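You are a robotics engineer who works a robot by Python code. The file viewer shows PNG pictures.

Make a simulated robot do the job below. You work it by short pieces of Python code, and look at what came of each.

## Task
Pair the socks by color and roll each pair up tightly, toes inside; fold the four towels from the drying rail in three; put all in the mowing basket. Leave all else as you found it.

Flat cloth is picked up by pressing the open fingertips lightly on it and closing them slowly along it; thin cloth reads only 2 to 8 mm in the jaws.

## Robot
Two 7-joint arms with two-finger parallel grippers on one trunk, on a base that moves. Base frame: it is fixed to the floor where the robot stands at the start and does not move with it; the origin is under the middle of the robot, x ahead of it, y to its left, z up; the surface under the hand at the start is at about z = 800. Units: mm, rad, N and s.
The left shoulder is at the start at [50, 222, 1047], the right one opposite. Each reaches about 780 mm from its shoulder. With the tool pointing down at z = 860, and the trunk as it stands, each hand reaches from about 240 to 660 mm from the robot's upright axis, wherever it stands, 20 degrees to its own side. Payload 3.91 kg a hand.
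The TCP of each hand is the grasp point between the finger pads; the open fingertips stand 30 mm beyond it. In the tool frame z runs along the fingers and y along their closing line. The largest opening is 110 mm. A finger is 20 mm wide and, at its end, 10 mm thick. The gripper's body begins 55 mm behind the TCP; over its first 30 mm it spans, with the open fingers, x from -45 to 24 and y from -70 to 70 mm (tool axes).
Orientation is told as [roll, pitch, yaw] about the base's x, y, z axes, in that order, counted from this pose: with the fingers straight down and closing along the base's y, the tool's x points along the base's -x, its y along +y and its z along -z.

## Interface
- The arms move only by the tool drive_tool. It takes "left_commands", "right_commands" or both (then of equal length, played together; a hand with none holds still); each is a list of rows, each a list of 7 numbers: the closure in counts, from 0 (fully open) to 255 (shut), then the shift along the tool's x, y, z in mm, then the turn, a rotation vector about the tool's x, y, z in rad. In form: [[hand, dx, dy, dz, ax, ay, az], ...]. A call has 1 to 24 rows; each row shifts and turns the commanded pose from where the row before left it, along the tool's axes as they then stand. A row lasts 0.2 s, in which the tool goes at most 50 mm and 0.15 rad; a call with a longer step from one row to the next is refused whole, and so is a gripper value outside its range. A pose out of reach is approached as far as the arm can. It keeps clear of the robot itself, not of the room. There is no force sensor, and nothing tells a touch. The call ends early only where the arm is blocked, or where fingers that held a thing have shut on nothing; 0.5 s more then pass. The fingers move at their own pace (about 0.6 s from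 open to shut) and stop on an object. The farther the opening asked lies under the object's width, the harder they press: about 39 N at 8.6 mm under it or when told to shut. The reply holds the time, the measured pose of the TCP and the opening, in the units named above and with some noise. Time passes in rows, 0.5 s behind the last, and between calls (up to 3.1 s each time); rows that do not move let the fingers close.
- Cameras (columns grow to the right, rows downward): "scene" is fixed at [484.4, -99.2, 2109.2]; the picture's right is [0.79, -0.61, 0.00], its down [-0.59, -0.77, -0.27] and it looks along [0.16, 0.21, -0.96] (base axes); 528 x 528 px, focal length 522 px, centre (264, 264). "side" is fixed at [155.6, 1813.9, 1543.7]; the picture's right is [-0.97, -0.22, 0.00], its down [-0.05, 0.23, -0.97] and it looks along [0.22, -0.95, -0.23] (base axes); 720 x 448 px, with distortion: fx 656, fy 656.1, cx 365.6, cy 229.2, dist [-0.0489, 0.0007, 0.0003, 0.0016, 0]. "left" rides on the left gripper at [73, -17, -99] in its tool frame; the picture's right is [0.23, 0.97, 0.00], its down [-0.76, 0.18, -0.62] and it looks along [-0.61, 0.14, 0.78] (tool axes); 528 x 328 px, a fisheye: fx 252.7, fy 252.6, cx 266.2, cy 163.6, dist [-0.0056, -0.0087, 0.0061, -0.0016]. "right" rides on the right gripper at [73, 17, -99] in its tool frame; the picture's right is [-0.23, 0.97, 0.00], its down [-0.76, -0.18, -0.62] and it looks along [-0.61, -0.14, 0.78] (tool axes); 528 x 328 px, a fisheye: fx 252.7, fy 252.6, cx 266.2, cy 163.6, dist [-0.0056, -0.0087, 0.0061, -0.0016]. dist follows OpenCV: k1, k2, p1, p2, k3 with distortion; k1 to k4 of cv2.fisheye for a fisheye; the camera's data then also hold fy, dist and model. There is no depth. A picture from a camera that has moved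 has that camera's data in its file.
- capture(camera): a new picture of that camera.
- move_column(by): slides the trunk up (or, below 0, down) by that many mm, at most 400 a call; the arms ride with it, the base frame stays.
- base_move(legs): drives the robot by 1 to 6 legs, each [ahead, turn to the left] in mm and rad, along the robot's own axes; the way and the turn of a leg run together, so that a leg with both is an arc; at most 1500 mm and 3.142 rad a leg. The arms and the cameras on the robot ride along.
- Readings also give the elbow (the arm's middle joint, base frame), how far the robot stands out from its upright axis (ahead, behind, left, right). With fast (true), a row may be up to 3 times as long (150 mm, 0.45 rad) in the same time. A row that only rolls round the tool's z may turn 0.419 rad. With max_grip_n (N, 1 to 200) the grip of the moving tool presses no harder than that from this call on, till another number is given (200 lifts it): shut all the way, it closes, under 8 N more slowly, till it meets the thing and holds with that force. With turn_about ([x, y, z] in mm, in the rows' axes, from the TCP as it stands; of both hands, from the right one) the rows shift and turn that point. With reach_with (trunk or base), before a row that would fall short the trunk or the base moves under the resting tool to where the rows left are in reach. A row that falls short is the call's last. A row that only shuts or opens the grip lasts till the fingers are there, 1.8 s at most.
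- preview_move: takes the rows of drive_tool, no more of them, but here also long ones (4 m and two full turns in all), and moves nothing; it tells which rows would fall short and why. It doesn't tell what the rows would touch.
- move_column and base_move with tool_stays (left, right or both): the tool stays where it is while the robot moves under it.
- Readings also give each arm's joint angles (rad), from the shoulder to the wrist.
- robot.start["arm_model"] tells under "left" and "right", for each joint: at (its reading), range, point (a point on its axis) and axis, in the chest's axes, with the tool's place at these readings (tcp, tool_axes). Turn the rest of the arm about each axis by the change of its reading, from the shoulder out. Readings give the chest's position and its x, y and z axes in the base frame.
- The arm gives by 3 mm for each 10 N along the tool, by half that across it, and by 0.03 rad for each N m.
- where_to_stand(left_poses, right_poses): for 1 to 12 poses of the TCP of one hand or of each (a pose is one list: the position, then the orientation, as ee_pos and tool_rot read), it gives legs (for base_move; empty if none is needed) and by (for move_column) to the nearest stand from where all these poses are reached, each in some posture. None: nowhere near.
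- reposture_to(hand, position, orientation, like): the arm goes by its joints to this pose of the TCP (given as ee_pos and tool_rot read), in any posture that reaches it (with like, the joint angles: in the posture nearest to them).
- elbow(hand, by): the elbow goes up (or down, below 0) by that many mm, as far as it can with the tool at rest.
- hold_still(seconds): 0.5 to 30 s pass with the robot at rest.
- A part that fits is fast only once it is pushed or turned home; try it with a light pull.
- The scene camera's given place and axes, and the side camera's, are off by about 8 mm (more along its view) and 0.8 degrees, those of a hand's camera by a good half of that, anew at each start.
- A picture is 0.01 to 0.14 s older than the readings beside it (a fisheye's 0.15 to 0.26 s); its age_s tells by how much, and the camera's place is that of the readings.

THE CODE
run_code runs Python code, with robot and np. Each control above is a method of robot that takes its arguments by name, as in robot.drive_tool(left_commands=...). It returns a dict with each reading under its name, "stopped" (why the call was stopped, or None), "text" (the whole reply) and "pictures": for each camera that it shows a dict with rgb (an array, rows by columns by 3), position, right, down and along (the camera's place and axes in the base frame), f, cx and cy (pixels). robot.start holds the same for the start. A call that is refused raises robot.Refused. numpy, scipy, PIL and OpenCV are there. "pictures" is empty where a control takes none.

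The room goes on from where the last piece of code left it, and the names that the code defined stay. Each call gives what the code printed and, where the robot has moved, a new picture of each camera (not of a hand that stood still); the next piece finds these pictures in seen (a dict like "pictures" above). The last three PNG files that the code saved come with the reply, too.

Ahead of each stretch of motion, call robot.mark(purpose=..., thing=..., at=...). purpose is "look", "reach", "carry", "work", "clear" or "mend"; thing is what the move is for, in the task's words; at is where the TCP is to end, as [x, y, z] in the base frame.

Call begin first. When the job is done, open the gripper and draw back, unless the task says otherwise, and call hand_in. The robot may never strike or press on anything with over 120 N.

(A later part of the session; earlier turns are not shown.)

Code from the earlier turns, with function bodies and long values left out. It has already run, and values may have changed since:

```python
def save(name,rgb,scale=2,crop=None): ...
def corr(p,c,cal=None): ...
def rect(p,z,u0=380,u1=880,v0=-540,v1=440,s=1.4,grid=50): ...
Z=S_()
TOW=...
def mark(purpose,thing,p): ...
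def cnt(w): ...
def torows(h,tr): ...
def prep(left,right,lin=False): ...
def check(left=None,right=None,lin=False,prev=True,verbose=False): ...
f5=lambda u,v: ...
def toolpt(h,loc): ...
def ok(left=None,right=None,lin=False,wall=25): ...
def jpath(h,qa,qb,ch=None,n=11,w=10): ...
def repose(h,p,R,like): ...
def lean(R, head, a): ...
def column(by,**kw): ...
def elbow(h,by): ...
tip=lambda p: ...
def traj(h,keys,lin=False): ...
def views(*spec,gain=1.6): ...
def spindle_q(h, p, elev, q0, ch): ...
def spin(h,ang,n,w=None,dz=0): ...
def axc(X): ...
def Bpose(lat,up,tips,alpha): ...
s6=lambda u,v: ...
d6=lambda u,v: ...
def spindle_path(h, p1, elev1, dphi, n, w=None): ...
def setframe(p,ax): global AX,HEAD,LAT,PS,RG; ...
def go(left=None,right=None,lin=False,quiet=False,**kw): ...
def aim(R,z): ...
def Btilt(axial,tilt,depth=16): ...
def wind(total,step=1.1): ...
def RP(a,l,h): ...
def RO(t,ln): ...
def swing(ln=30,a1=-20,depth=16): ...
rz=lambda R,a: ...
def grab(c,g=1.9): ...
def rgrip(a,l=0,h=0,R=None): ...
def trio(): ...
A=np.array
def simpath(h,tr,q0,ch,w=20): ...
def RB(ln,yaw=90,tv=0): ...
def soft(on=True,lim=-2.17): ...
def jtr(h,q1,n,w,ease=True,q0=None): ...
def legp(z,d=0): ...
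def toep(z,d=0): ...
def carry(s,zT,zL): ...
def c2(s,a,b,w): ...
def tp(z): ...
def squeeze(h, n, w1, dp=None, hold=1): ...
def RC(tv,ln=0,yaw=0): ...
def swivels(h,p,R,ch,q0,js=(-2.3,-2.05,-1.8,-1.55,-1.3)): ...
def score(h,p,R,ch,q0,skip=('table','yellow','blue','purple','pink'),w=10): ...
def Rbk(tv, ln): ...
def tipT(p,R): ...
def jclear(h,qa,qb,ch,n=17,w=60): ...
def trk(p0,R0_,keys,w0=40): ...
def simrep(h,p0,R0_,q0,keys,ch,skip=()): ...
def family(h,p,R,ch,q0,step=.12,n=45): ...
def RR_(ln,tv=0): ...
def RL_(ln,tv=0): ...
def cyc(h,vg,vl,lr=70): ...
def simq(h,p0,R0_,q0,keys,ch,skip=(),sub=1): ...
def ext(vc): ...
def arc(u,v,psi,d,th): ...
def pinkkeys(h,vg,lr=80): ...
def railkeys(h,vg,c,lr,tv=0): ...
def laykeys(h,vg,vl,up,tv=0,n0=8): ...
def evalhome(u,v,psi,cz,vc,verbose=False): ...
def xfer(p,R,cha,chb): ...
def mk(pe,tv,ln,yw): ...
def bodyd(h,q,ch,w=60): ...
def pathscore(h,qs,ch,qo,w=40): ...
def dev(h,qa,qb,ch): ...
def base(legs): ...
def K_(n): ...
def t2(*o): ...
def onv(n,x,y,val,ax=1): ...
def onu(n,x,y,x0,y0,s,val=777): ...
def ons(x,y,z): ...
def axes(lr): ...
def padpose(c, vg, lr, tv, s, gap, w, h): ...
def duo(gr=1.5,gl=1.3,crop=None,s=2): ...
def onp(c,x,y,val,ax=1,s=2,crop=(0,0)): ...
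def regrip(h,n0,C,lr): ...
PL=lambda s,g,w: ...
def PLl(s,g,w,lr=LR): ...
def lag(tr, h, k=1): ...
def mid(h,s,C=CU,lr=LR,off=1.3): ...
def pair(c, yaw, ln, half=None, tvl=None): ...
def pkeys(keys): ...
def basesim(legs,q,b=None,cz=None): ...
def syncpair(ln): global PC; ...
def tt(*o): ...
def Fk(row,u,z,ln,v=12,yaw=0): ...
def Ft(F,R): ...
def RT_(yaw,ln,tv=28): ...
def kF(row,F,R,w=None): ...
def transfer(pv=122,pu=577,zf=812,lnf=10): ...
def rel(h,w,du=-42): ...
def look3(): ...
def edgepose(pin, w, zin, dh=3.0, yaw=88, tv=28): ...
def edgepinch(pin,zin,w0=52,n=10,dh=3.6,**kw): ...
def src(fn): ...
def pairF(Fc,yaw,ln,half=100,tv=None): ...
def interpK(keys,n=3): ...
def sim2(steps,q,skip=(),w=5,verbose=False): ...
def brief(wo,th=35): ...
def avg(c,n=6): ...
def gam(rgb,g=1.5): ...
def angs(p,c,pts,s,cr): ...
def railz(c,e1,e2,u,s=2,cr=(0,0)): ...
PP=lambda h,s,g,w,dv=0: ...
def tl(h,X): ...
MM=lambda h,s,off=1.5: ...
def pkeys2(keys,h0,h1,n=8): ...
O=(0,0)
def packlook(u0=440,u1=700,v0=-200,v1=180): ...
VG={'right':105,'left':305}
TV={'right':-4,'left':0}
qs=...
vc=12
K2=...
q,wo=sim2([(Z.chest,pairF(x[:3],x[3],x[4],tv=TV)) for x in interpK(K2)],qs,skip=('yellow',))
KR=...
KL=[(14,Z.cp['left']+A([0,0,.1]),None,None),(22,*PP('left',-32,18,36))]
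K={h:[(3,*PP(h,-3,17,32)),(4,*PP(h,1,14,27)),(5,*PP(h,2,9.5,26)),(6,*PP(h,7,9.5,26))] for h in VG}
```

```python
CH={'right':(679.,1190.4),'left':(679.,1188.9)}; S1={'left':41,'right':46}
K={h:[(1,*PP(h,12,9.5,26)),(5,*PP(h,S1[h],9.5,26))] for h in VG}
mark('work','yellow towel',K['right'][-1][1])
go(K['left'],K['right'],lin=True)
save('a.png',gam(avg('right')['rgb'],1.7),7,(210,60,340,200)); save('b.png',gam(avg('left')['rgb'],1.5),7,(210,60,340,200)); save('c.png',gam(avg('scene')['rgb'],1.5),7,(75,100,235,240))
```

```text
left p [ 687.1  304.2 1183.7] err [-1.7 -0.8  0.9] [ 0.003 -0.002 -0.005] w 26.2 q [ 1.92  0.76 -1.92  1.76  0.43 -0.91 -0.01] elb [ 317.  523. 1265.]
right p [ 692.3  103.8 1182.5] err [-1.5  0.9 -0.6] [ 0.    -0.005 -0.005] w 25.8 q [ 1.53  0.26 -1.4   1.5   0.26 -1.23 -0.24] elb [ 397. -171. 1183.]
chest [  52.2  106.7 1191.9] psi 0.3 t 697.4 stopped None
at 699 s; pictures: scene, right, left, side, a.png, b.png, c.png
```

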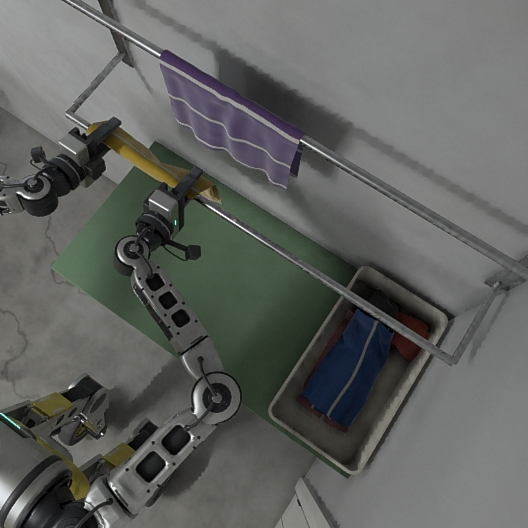

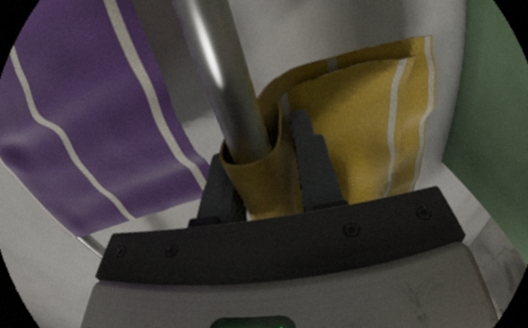

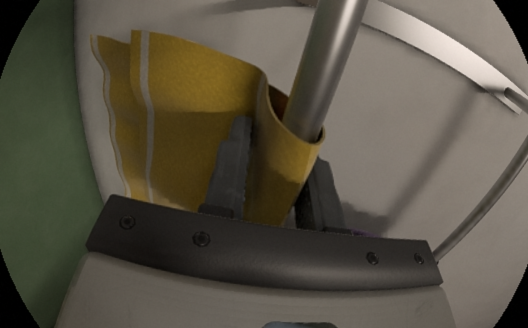

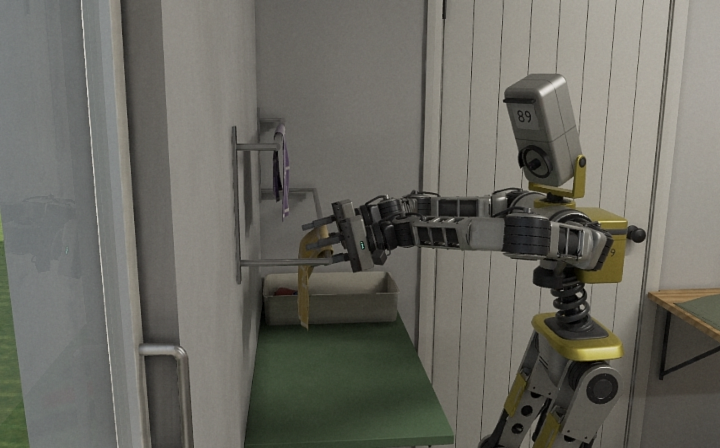

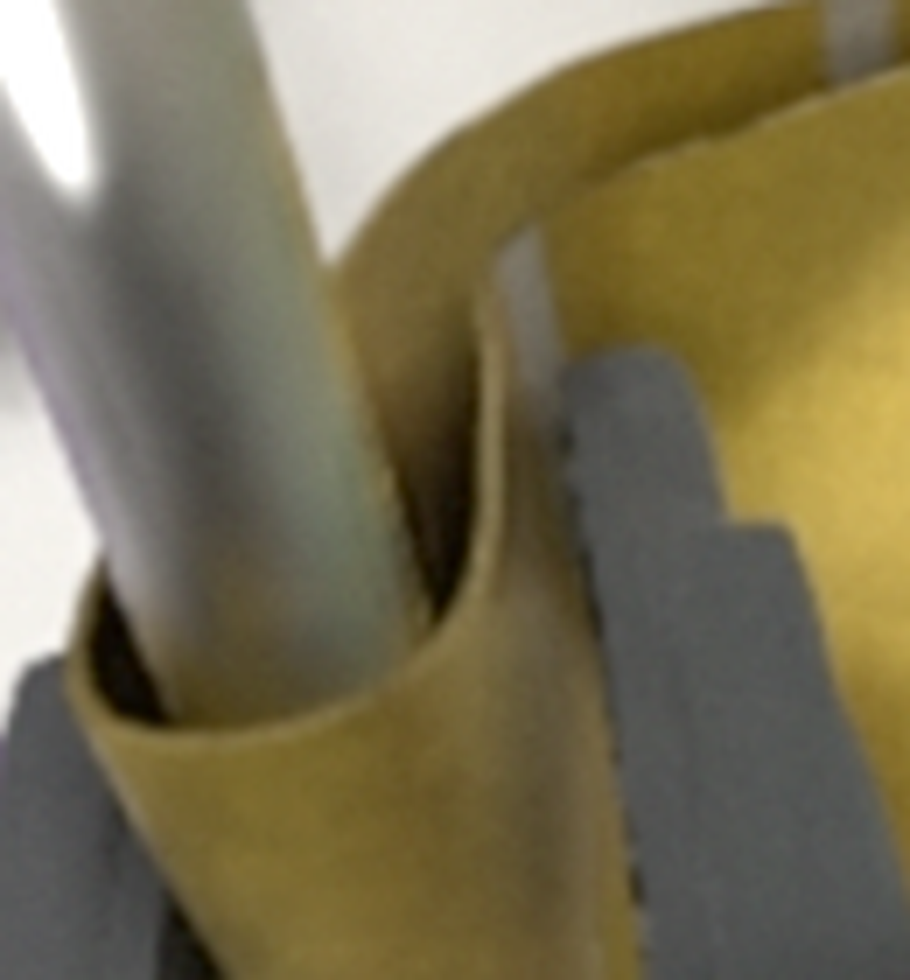

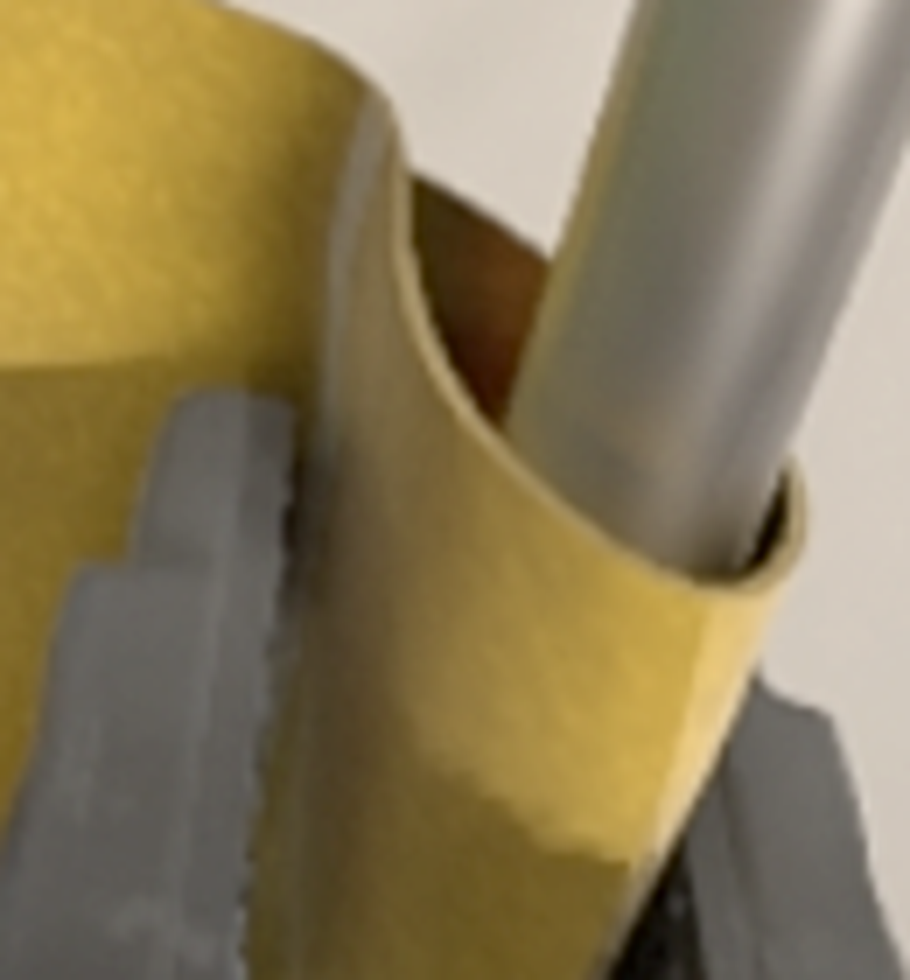

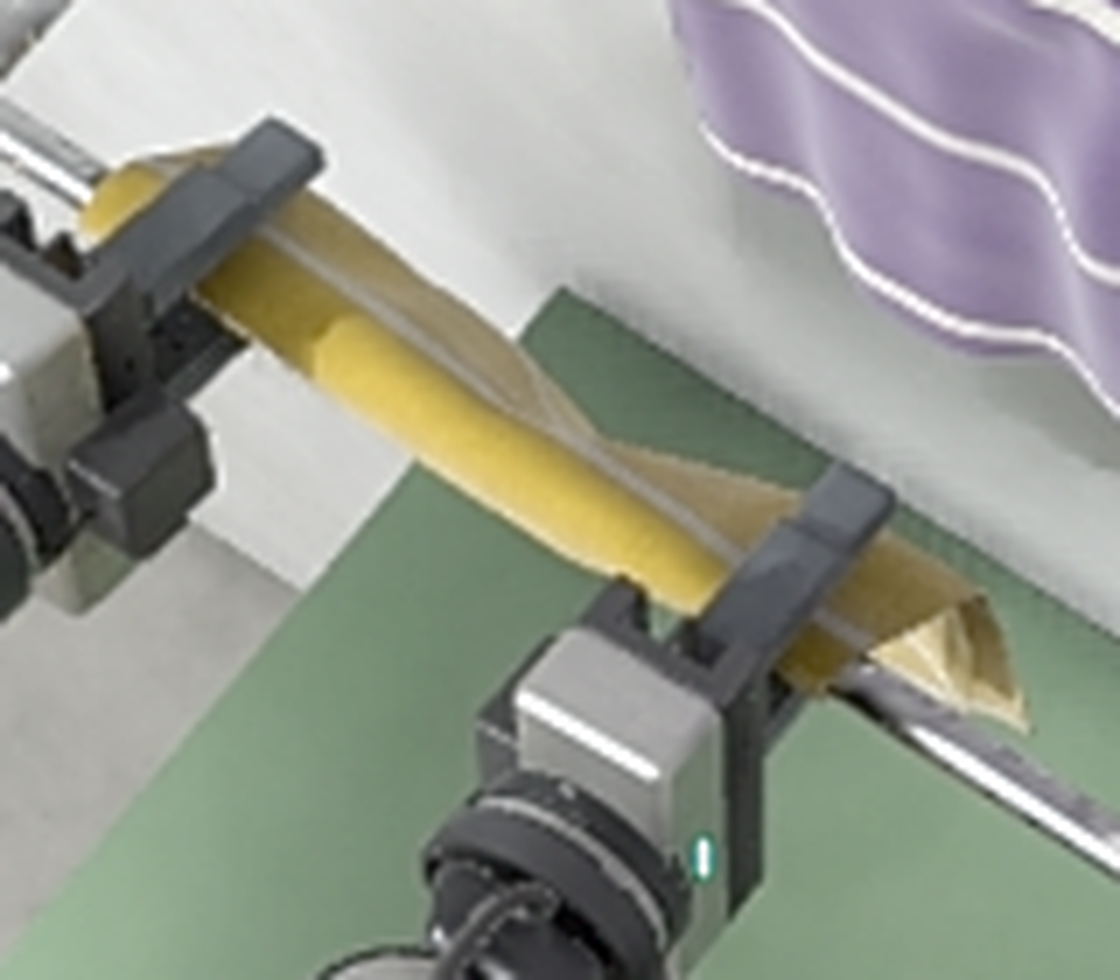

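```python
KL=[(1,Z.cp['left']+A([0,0,.05]),None,None)]; KR=[(1,*PP('right',48,9.5,26))]
CH={'right':(679.,1190.2),'left':(679.,1190.2)}
KL+=[(2,*PP('left',41,19.2,26)),(3,*PP('left',39,19.2,26)),(7,*PP('left',13,19.2,26)),(8,MM('left',13,2)[0],None,0),(10,*MM('left',12.6,1))]
KR+=[(2,*PP('right',48,21,26)),(3,*PP('right',44,21,26)),(7,*PP('right',13,21,26)),(8,MM('right',13,3.6)[0],None,0),(10,*MM('right',12.6,2.6))]
TL,TR=traj('left',KL,True),traj('right',KR,True)
mark('work','yellow towel',KR[3][1])
go(TL[:7],TR[:7])
duo()
```

```text
left p [ 664.2  304.4 1197.5] err [ 0.2 -0.6 -2.8] [ 0.003  0.003 -0.005] w 26.6 q [ 1.99  0.81 -1.93  1.86  0.48 -0.97 -0.02] elb [ 304.  532. 1274.]
right p [ 665.3  103.9 1197.1] err [ 0.8  1.  -5. ] [ 0.002  0.002 -0.002] w 26.6 q [ 1.55  0.29 -1.37  1.62  0.3  -1.33 -0.25] elb [ 395. -179. 1188.]
chest [  54.   106.9 1190.8] psi 0.3 t 700.6 stopped None
at 702 s; pictures: scene, right, left, side, a.png, b.png
```

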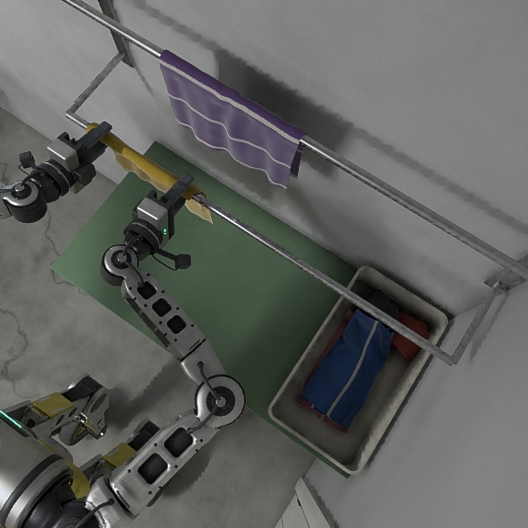

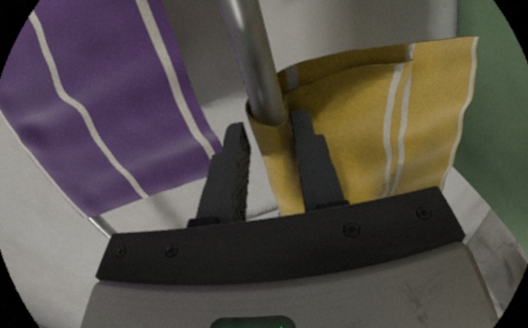

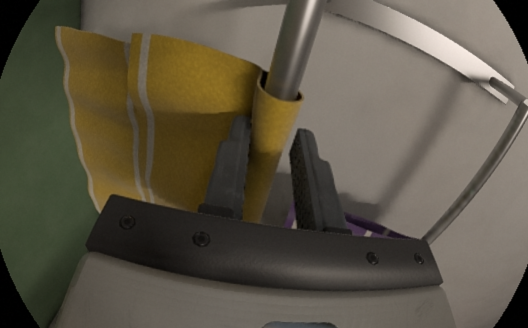

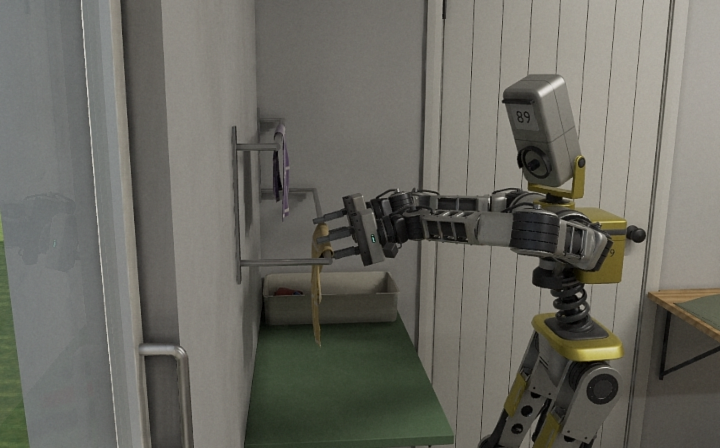

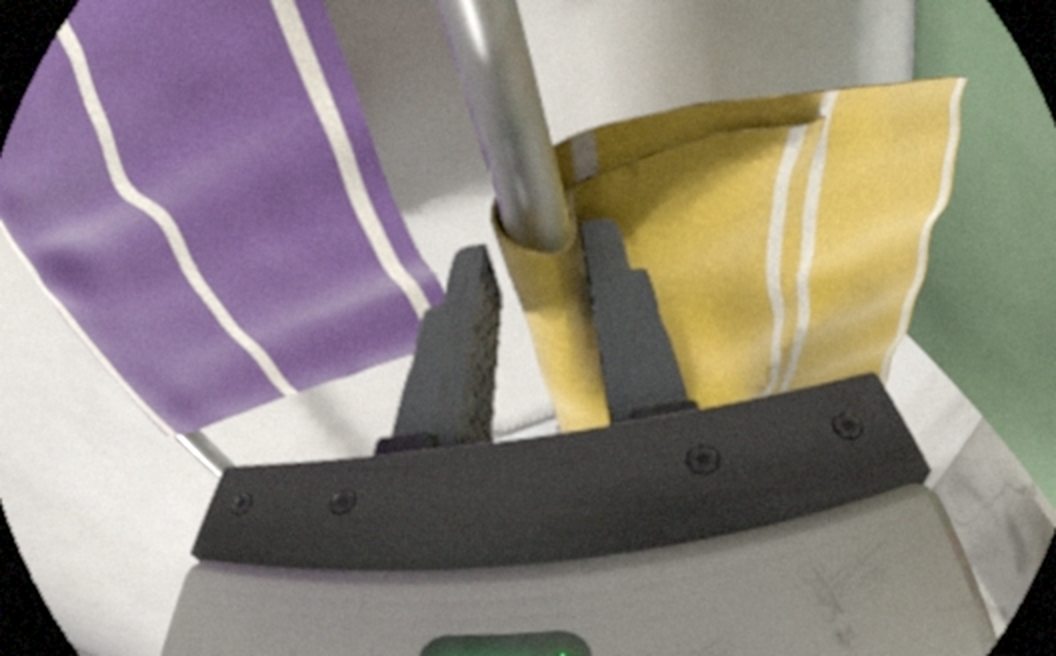

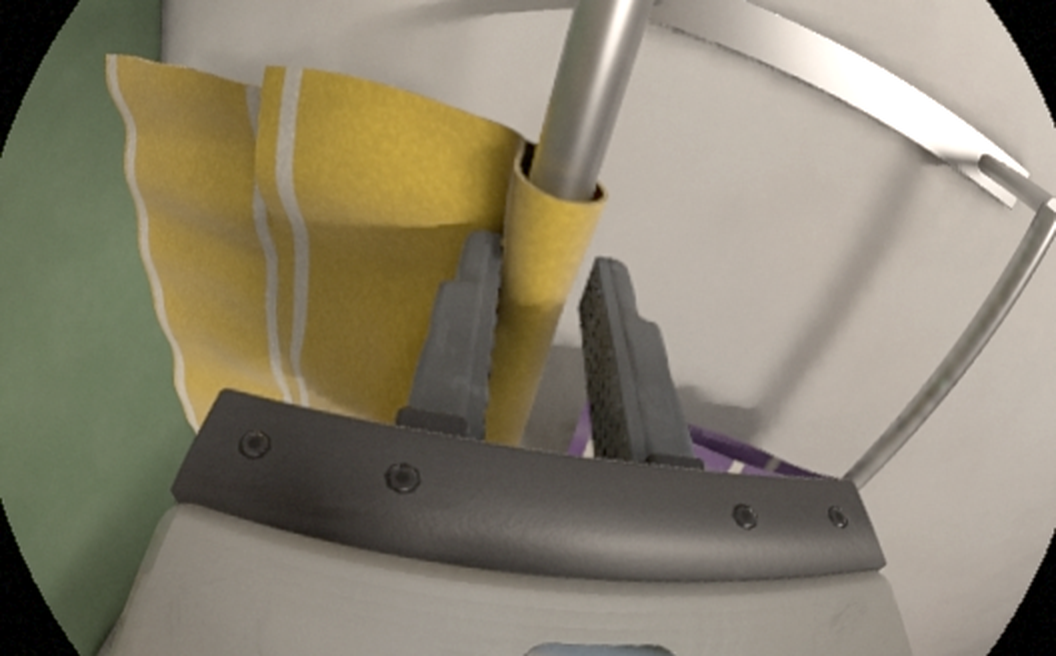

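```python
OF={'left':1.0,'right':2.6}
K={h:[(1,MM(h,13,OF[h]+1)[0],None,0),(4,*MM(h,12.6,OF[h])),(7,*MM(h,1,OF[h])),(14,*MM(h,-13,OF[h])),(17,*MM(h,-42,OF[h]))] for h in VG}
TL,TR=traj('left',K['left'],True),traj('right',K['right'],True)
mark('reach','yellow towel',K['right'][1][1])
go(TL[:4],TR[:4],max_grip_n=25,quiet=True)
mark('carry','yellow towel',K['right'][-1][1])
try: go(TL[4:],TR[4:])
except RuntimeError as e: print(e)
duo(); save('c.png',gam(avg('scene')['rgb'],1.5),7,(65,105,235,250))
```

```text
left p [ 608.8  304.4 1206.8] err [-0.5 -0.6 -1.8] [ 0.002  0.    -0.005] w 2.3 q [ 2.06  0.91 -1.93  2.09  0.5  -1.09 -0.01] elb [ 279.  553. 1279.]
right p [ 609.7  103.9 1207. ] err [-0.2  1.  -3.1] [-0.001 -0.005 -0.001] w 2.7 q [ 1.57  0.32 -1.37  1.84  0.31 -1.51 -0.2 ] elb [ 393. -190. 1195.]
chest [  53.   106.7 1191.3] psi 0.3 t 707.3 stopped None
at 709 s; pictures: scene, right, left, side, a.png, b.png, c.png
```

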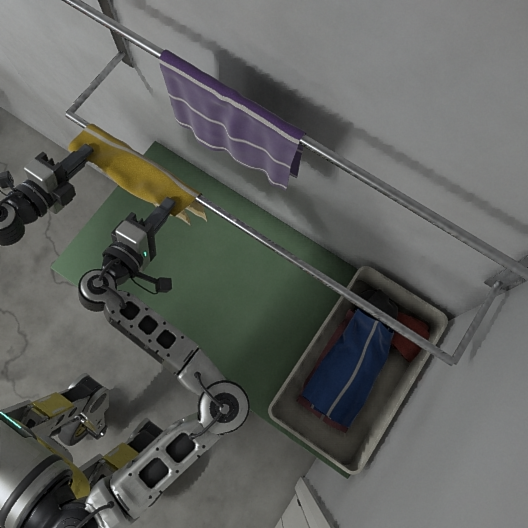

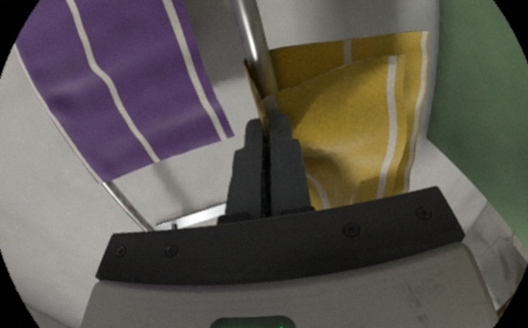

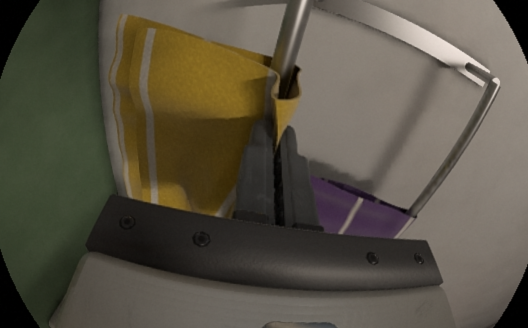

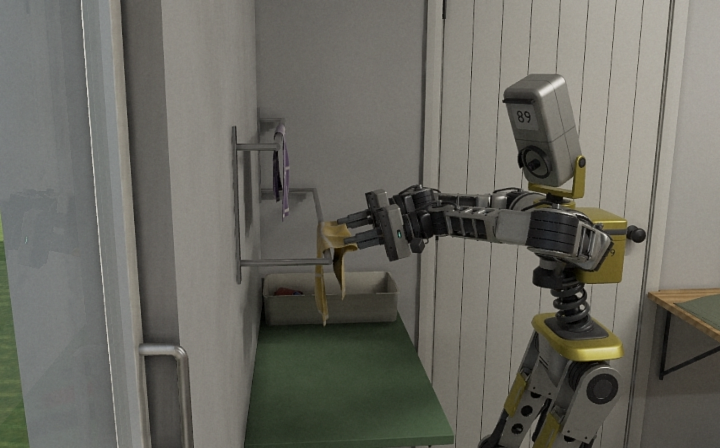

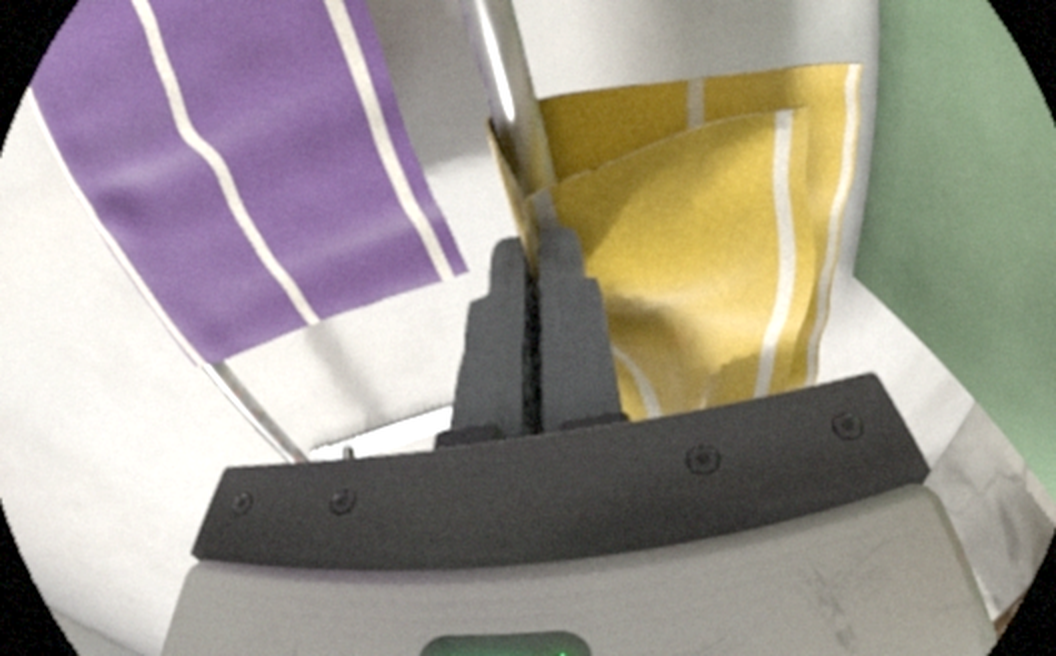

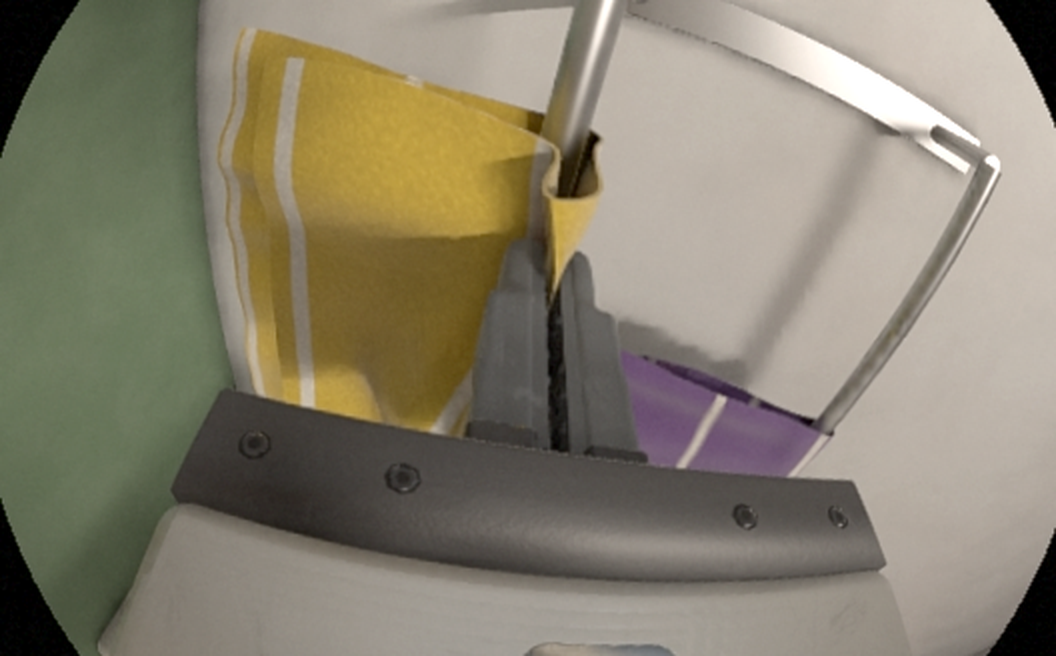

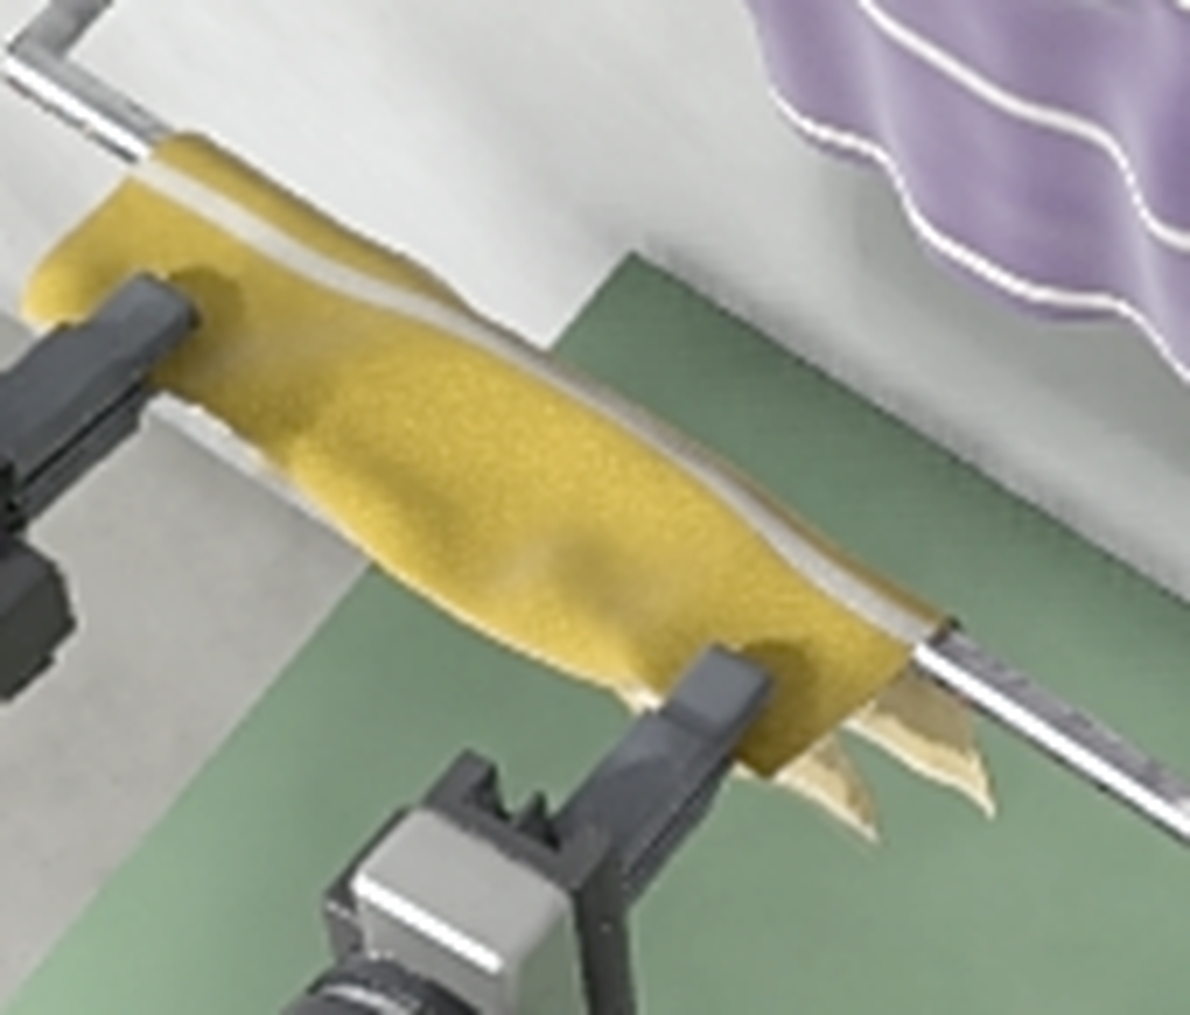

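```python
for nm,(x,y) in dict(Ls3=(225,205),Rs3=(822,572),Ltip=(178,292),Rtip=(750,665),Lapex=(30,310),Rapex=(765,778),mid=(440,600)).items(): print(nm,onp('scene',x,y,1211 if 'tip' in nm else 1203,2,7,(65,105)))
TOW.pop('yellow',None); DEP={'right':0,'left':0}; HALF=(Z.cp['left'][1]-Z.cp['right'][1])/2; H0=HALF
PC=((Z.cp['left']+Z.cp['right'])/2,0,76); print(HALF,{h:(pair(*PC)[h][0]-Z.cp[h]).round(1) for h in VG})
HALF=H0+2.8; vc=0
k=[Fk(5,575,1255,73,190,3),Fk(9,532,1304,69,158,8),Fk(12,506,1306,64,120,9),Fk(18,494,1170,46,35,3),Fk(23,500,1056,33,vc,0)]
KL,KR=pkeys2(k,H0,HALF,12)
ok(KL,KR)
q,wo=sim2([(Z.chest,{'left':a[:2],'right':b[:2]}) for a,b in zip(KL,KR)],Z.q); print(brief(wo))
```

```text
Ls3 [ 669.   310.8 1203. ]
Rs3 [ 673.3  106.9 1203. ]
Ltip [ 638.8  299.6 1211. ]
Rtip [ 638.8  103.5 1211. ]
Lapex [ 613.5  334.8 1203. ]
Rapex [ 617.1   83.9 1203. ]
mid [ 608.9  187.2 1203. ]
101.04634710616187 {'right': array([-0.2,  0. , -0.8]), 'left': array([0.2, 0. , 0.8])}
left n 23 step 32 mm 0.062 rad ikerr 0.0 marg 0.27 q [ 1.99  0.25 -1.8   1.95  1.32 -1.38  0.17] elb [ 371.  385. 1306.] {}
right n 23 step 32 mm 0.062 rad ikerr 0.0 marg 0.19 q [ 1.25  1.05 -1.01  2.28  1.13 -1.58 -0.47] elb [ 262. -365. 1151.] {}
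arm-arm 116
every row is in reach
{'l_body': (9, 11), 'r_m': (np.float64(0.19), 18)}
at 709 s; pictures: scene, side
```

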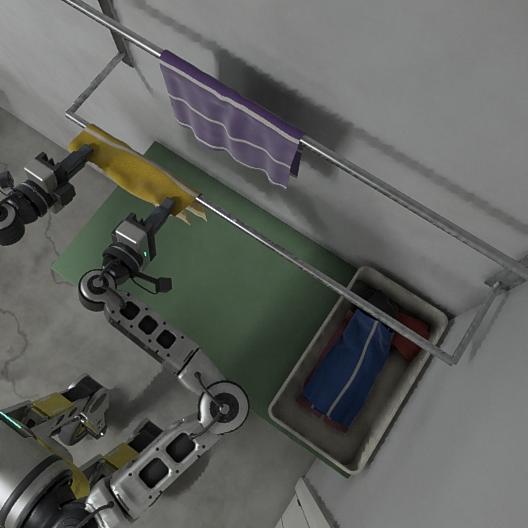

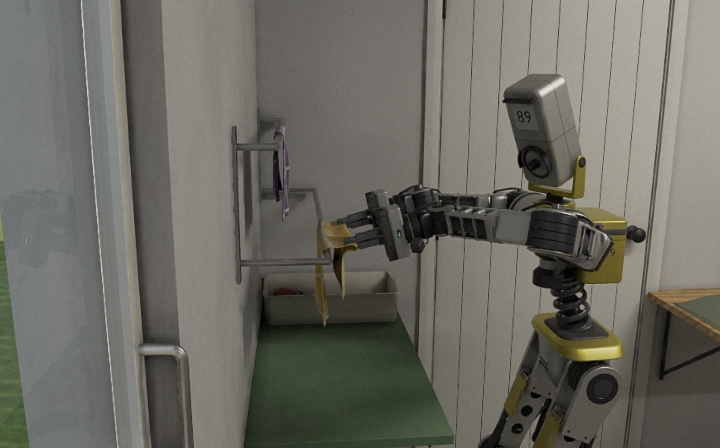

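```python
k=[Fk(5,575,1255,73,190,2),Fk(9,534,1304,68,158,4),Fk(12,510,1304,62,120,5),Fk(18,494,1170,46,35,2),Fk(23,500,1052,33,vc,0)]
KL,KR=pkeys2(k,H0,HALF,12)
q,wo=sim2([(Z.chest,{'left':a[:2],'right':b[:2]}) for a,b in zip(KL,KR)],Z.q); print(brief(wo))
assert wo['l_body'][0]>14 and wo['r_m'][0]>.1
mark('carry','yellow towel',KR[-1][0])
go(KL,KR); PC=k[-1][1:]
duo(); save('c.png',gam(avg('side')['rgb'],1.9),10,(345,230,425,375))
```

```text
{'l_body': (22, 11), 'r_m': (np.float64(0.16), 13)}
left p [ 482.4  103.4 1075.1] err [-1.3 -0.4 -2.1] [ 0.003  0.002 -0.005] w 2.3 q [ 2.    0.24 -1.83  1.96  1.32 -1.35  0.18] elb [ 371.  383. 1308.]
right p [ 484.6 -102.5 1073.6] err [ 0.9  1.3 -3.6] [-0.007 -0.006  0.001] w 2.7 q [ 1.35  1.08 -1.17  2.29  1.12 -1.51 -0.44] elb [ 260. -368. 1166.]
chest [  52.9  106.8 1191.7] psi 0.3 t 714.2 stopped None
at 716 s; pictures: scene, right, left, side, a.png, b.png, c.png
```

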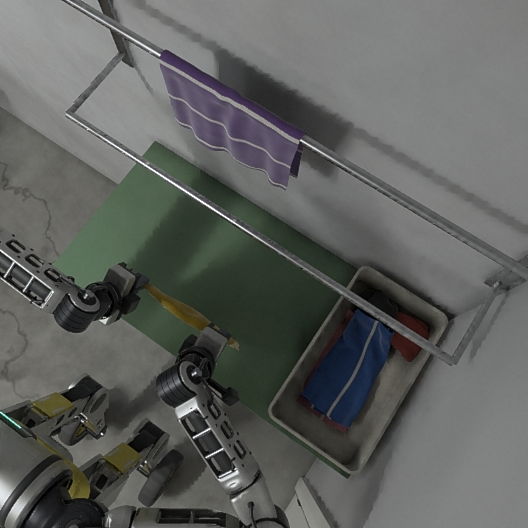

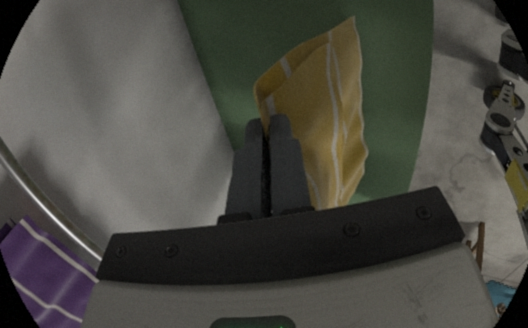

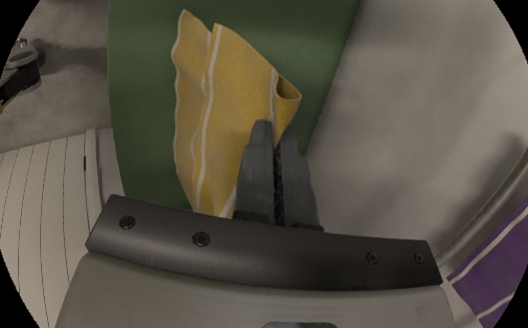

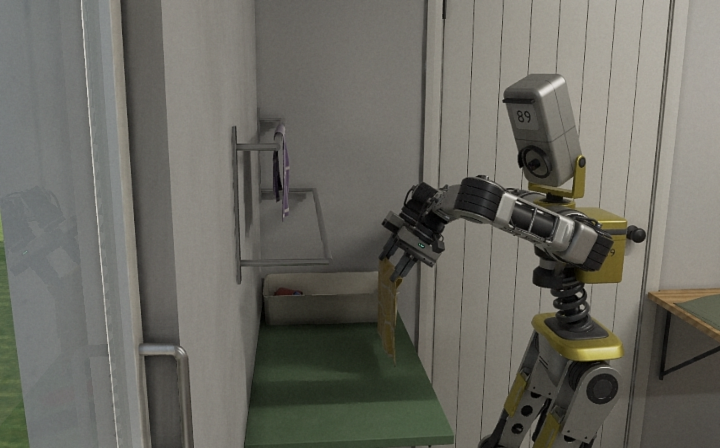

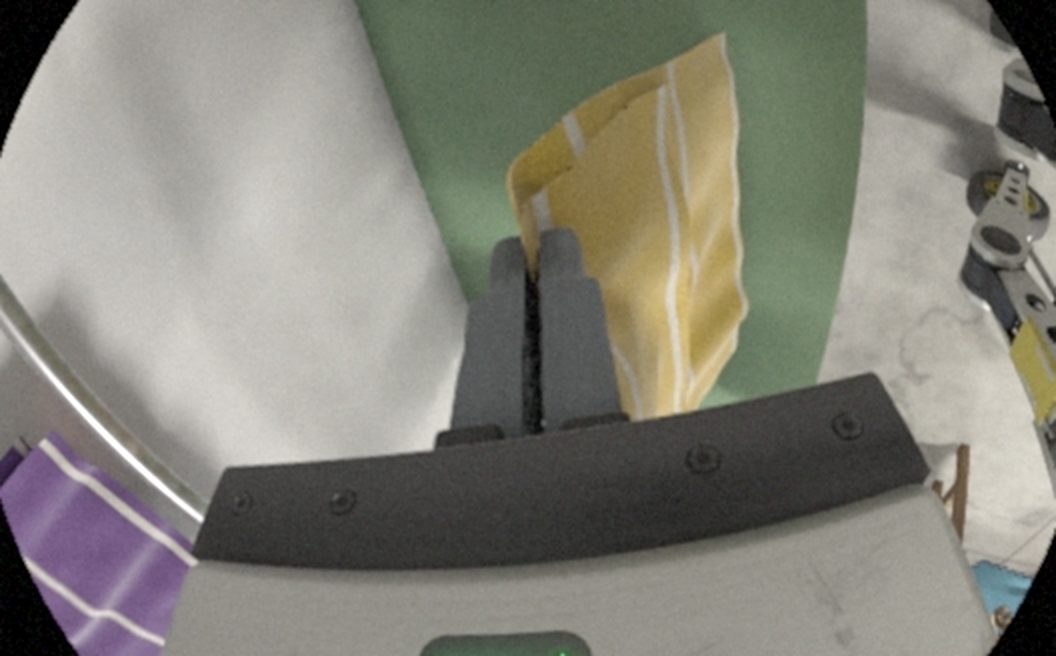

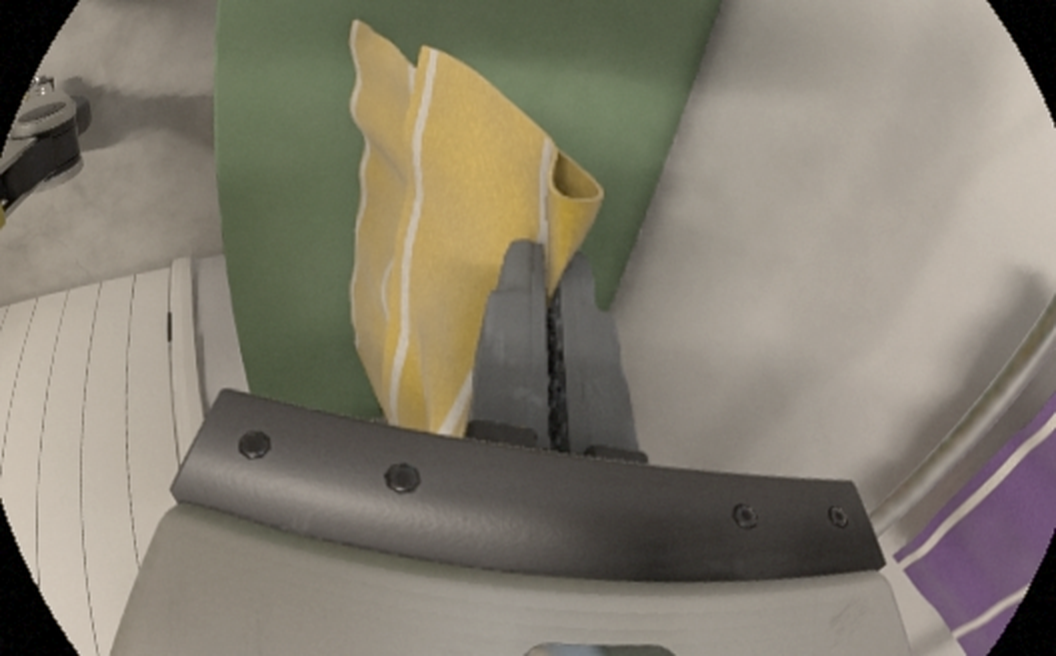

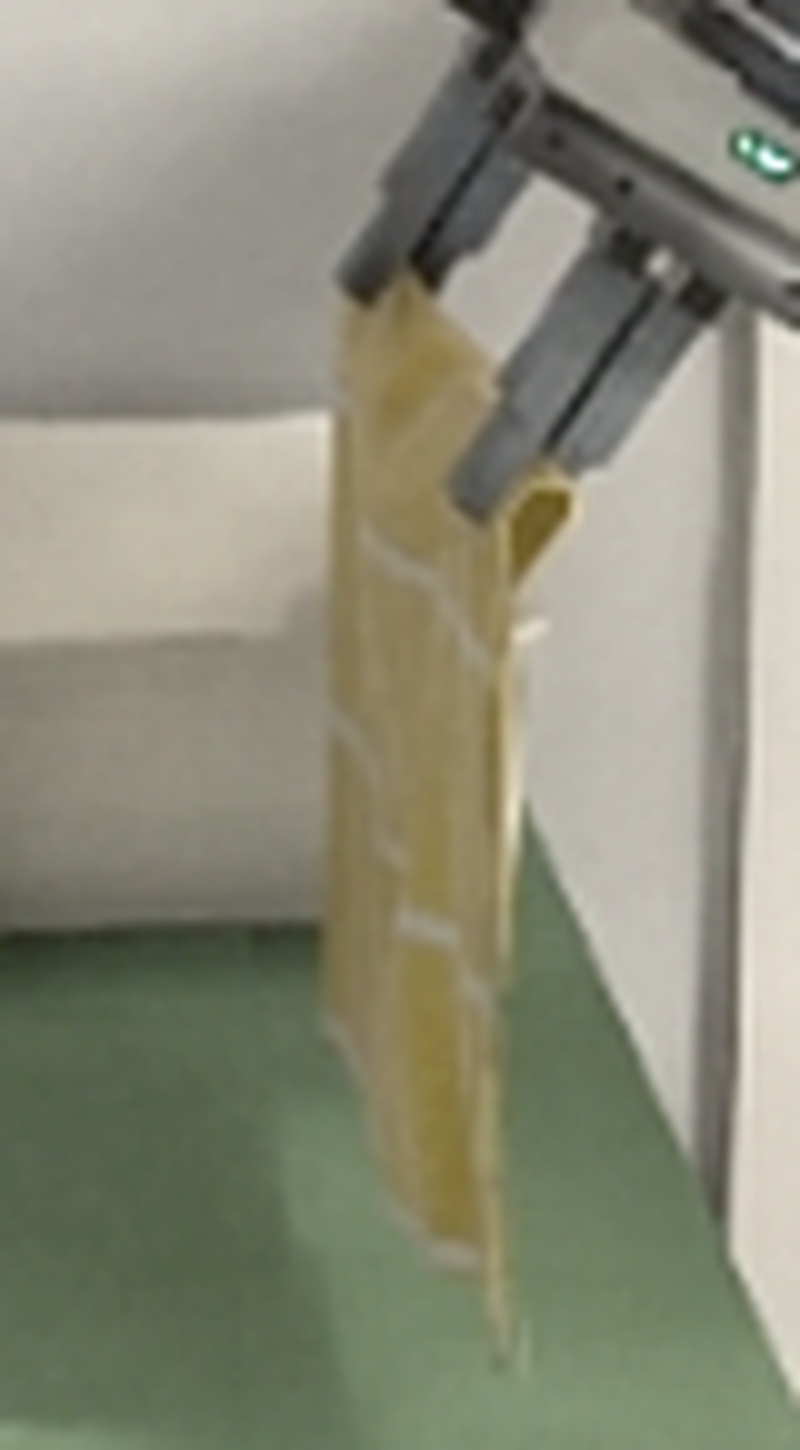

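```python
S10=(345,230)
print('L',tt(('left',357,20,2,O),('side',505,1370,10,S10)),'R',tt(('right',724,34,2,O),('side',328,1020,10,S10)),'R s4',tt(('right',670,63,2,O),('side',332,715,10,S10)))
print([onp('side',505,1370,v,1,10,S10) for v in(135,145)],[onp('side',328,1020,v,1,10,S10) for v in(-120,-135)],[onp('side',480,520,103,1,10,S10),onp('side',365,305,-103,1,10,S10)])
print({h:(Z.p[h]+30*Z.R[h][:,2]).round() for h in VG})
duo()
```

```text
L (array([494.1, 148.1, 838.8]), [0.7, 0.7]) R (array([ 500.3, -121. ,  825. ]), [5.1, 5.1]) R s4 (array([ 502.4, -124.3,  917.9]), [2.8, 2.8])
[array([492.6, 135. , 832.9]), array([494.2, 145. , 837.6])] [array([ 505.5, -120. ,  826.8]), array([ 503.5, -135. ,  820.7])] [array([ 498.4,  103. , 1048.9]), array([ 500.2, -103. , 1047.6])]
{'right': array([ 501., -101., 1049.]), 'left': array([ 499.,  103., 1050.])}
at 716 s; pictures: a.png, b.png
```

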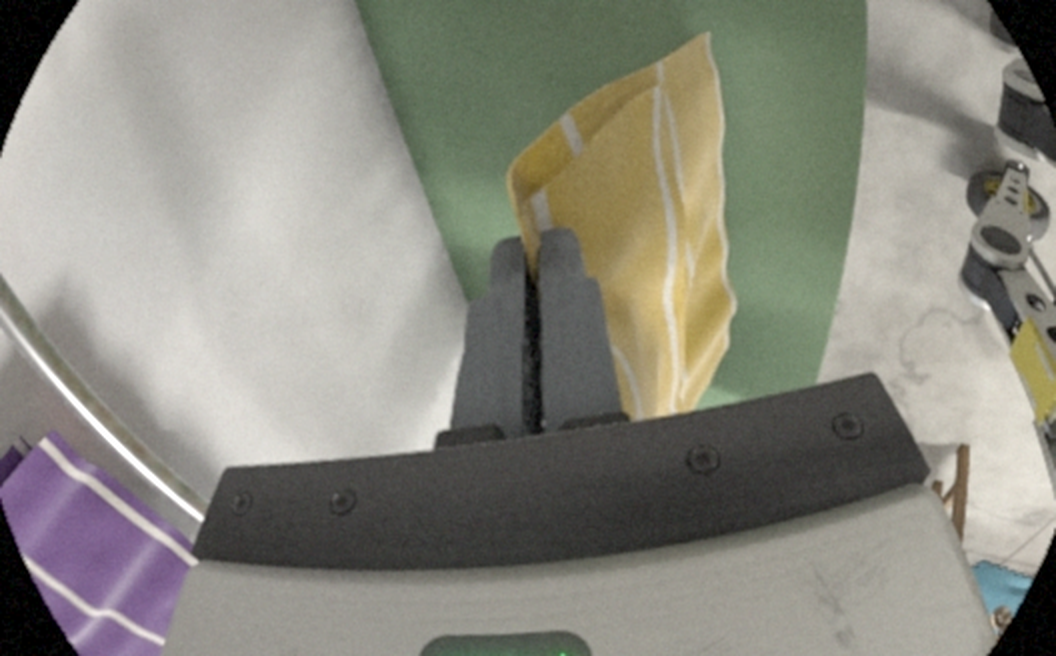

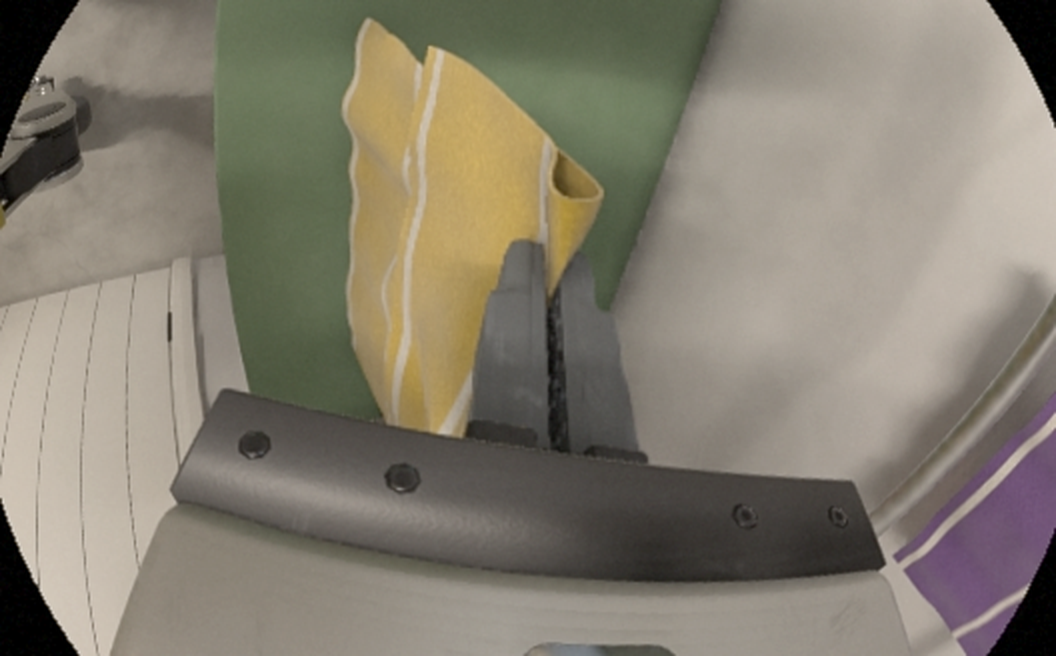

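```python
def pkeys3(keys,d1,n=3):
    global DEP
    d0=dict(DEP); DEP=dict(d1); KL,KR=pkeys(keys)
    f=lambda K,h:[(p+R[:,2]*(d0[h]-d1[h])*max(0,1-(i+1)/n),R,w) for i,(p,R,w) in enumerate(K)]
    return f(KL,'left'),f(KR,'right')
k=[Fk(2,505,1024,33,vc),Fk(4,531,1002,34,vc),Fk(9,603,936,35,vc),Fk(11,622,910,35,vc),Fk(14,600,887,39,vc)]
KL,KR=pkeys3(k,{'left':6,'right':-4},2); ok(KL,KR)
mark('work','yellow towel',Ft((530,-103,820),RR_(54)))
go(KL,KR); PC=k[-1][1:]
duo(); save('c.png',gam(avg('side')['rgb'],2),12,(325,300,405,390))
```

```text
left n 14 step 20 mm 0.031 rad ikerr 0.0 marg 0.46 q [ 1.62  0.11 -2.11  1.53  0.86 -1.06  0.22] elb [ 400.  346. 1196.] {}
right n 14 step 20 mm 0.031 rad ikerr 0.0 marg 0.23 q [ 1.04  0.92 -1.35  1.88  0.64 -1.05 -0.46] elb [ 277. -339. 1097.] {}
arm-arm 121
every row is in reach
left p [583.  103.9 904.1] err [-1.9  0.  -1.6] [-0.003  0.002 -0.003] w 2.3 q [ 1.61  0.11 -2.1   1.54  0.85 -1.06  0.22] elb [ 400.  347. 1194.]
right p [ 580.8 -103.7  910.5] err [ 2.2  0.4 -2.9] [ 0.002 -0.004  0.   ] w 2.7 q [ 1.02  0.91 -1.33  1.87  0.63 -1.04 -0.48] elb [ 277. -337. 1091.]
chest [  53.   106.8 1191. ] psi 0.3 t 719.6 stopped None
at 720 s; pictures: scene, right, left, side, a.png, b.png, c.png
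```

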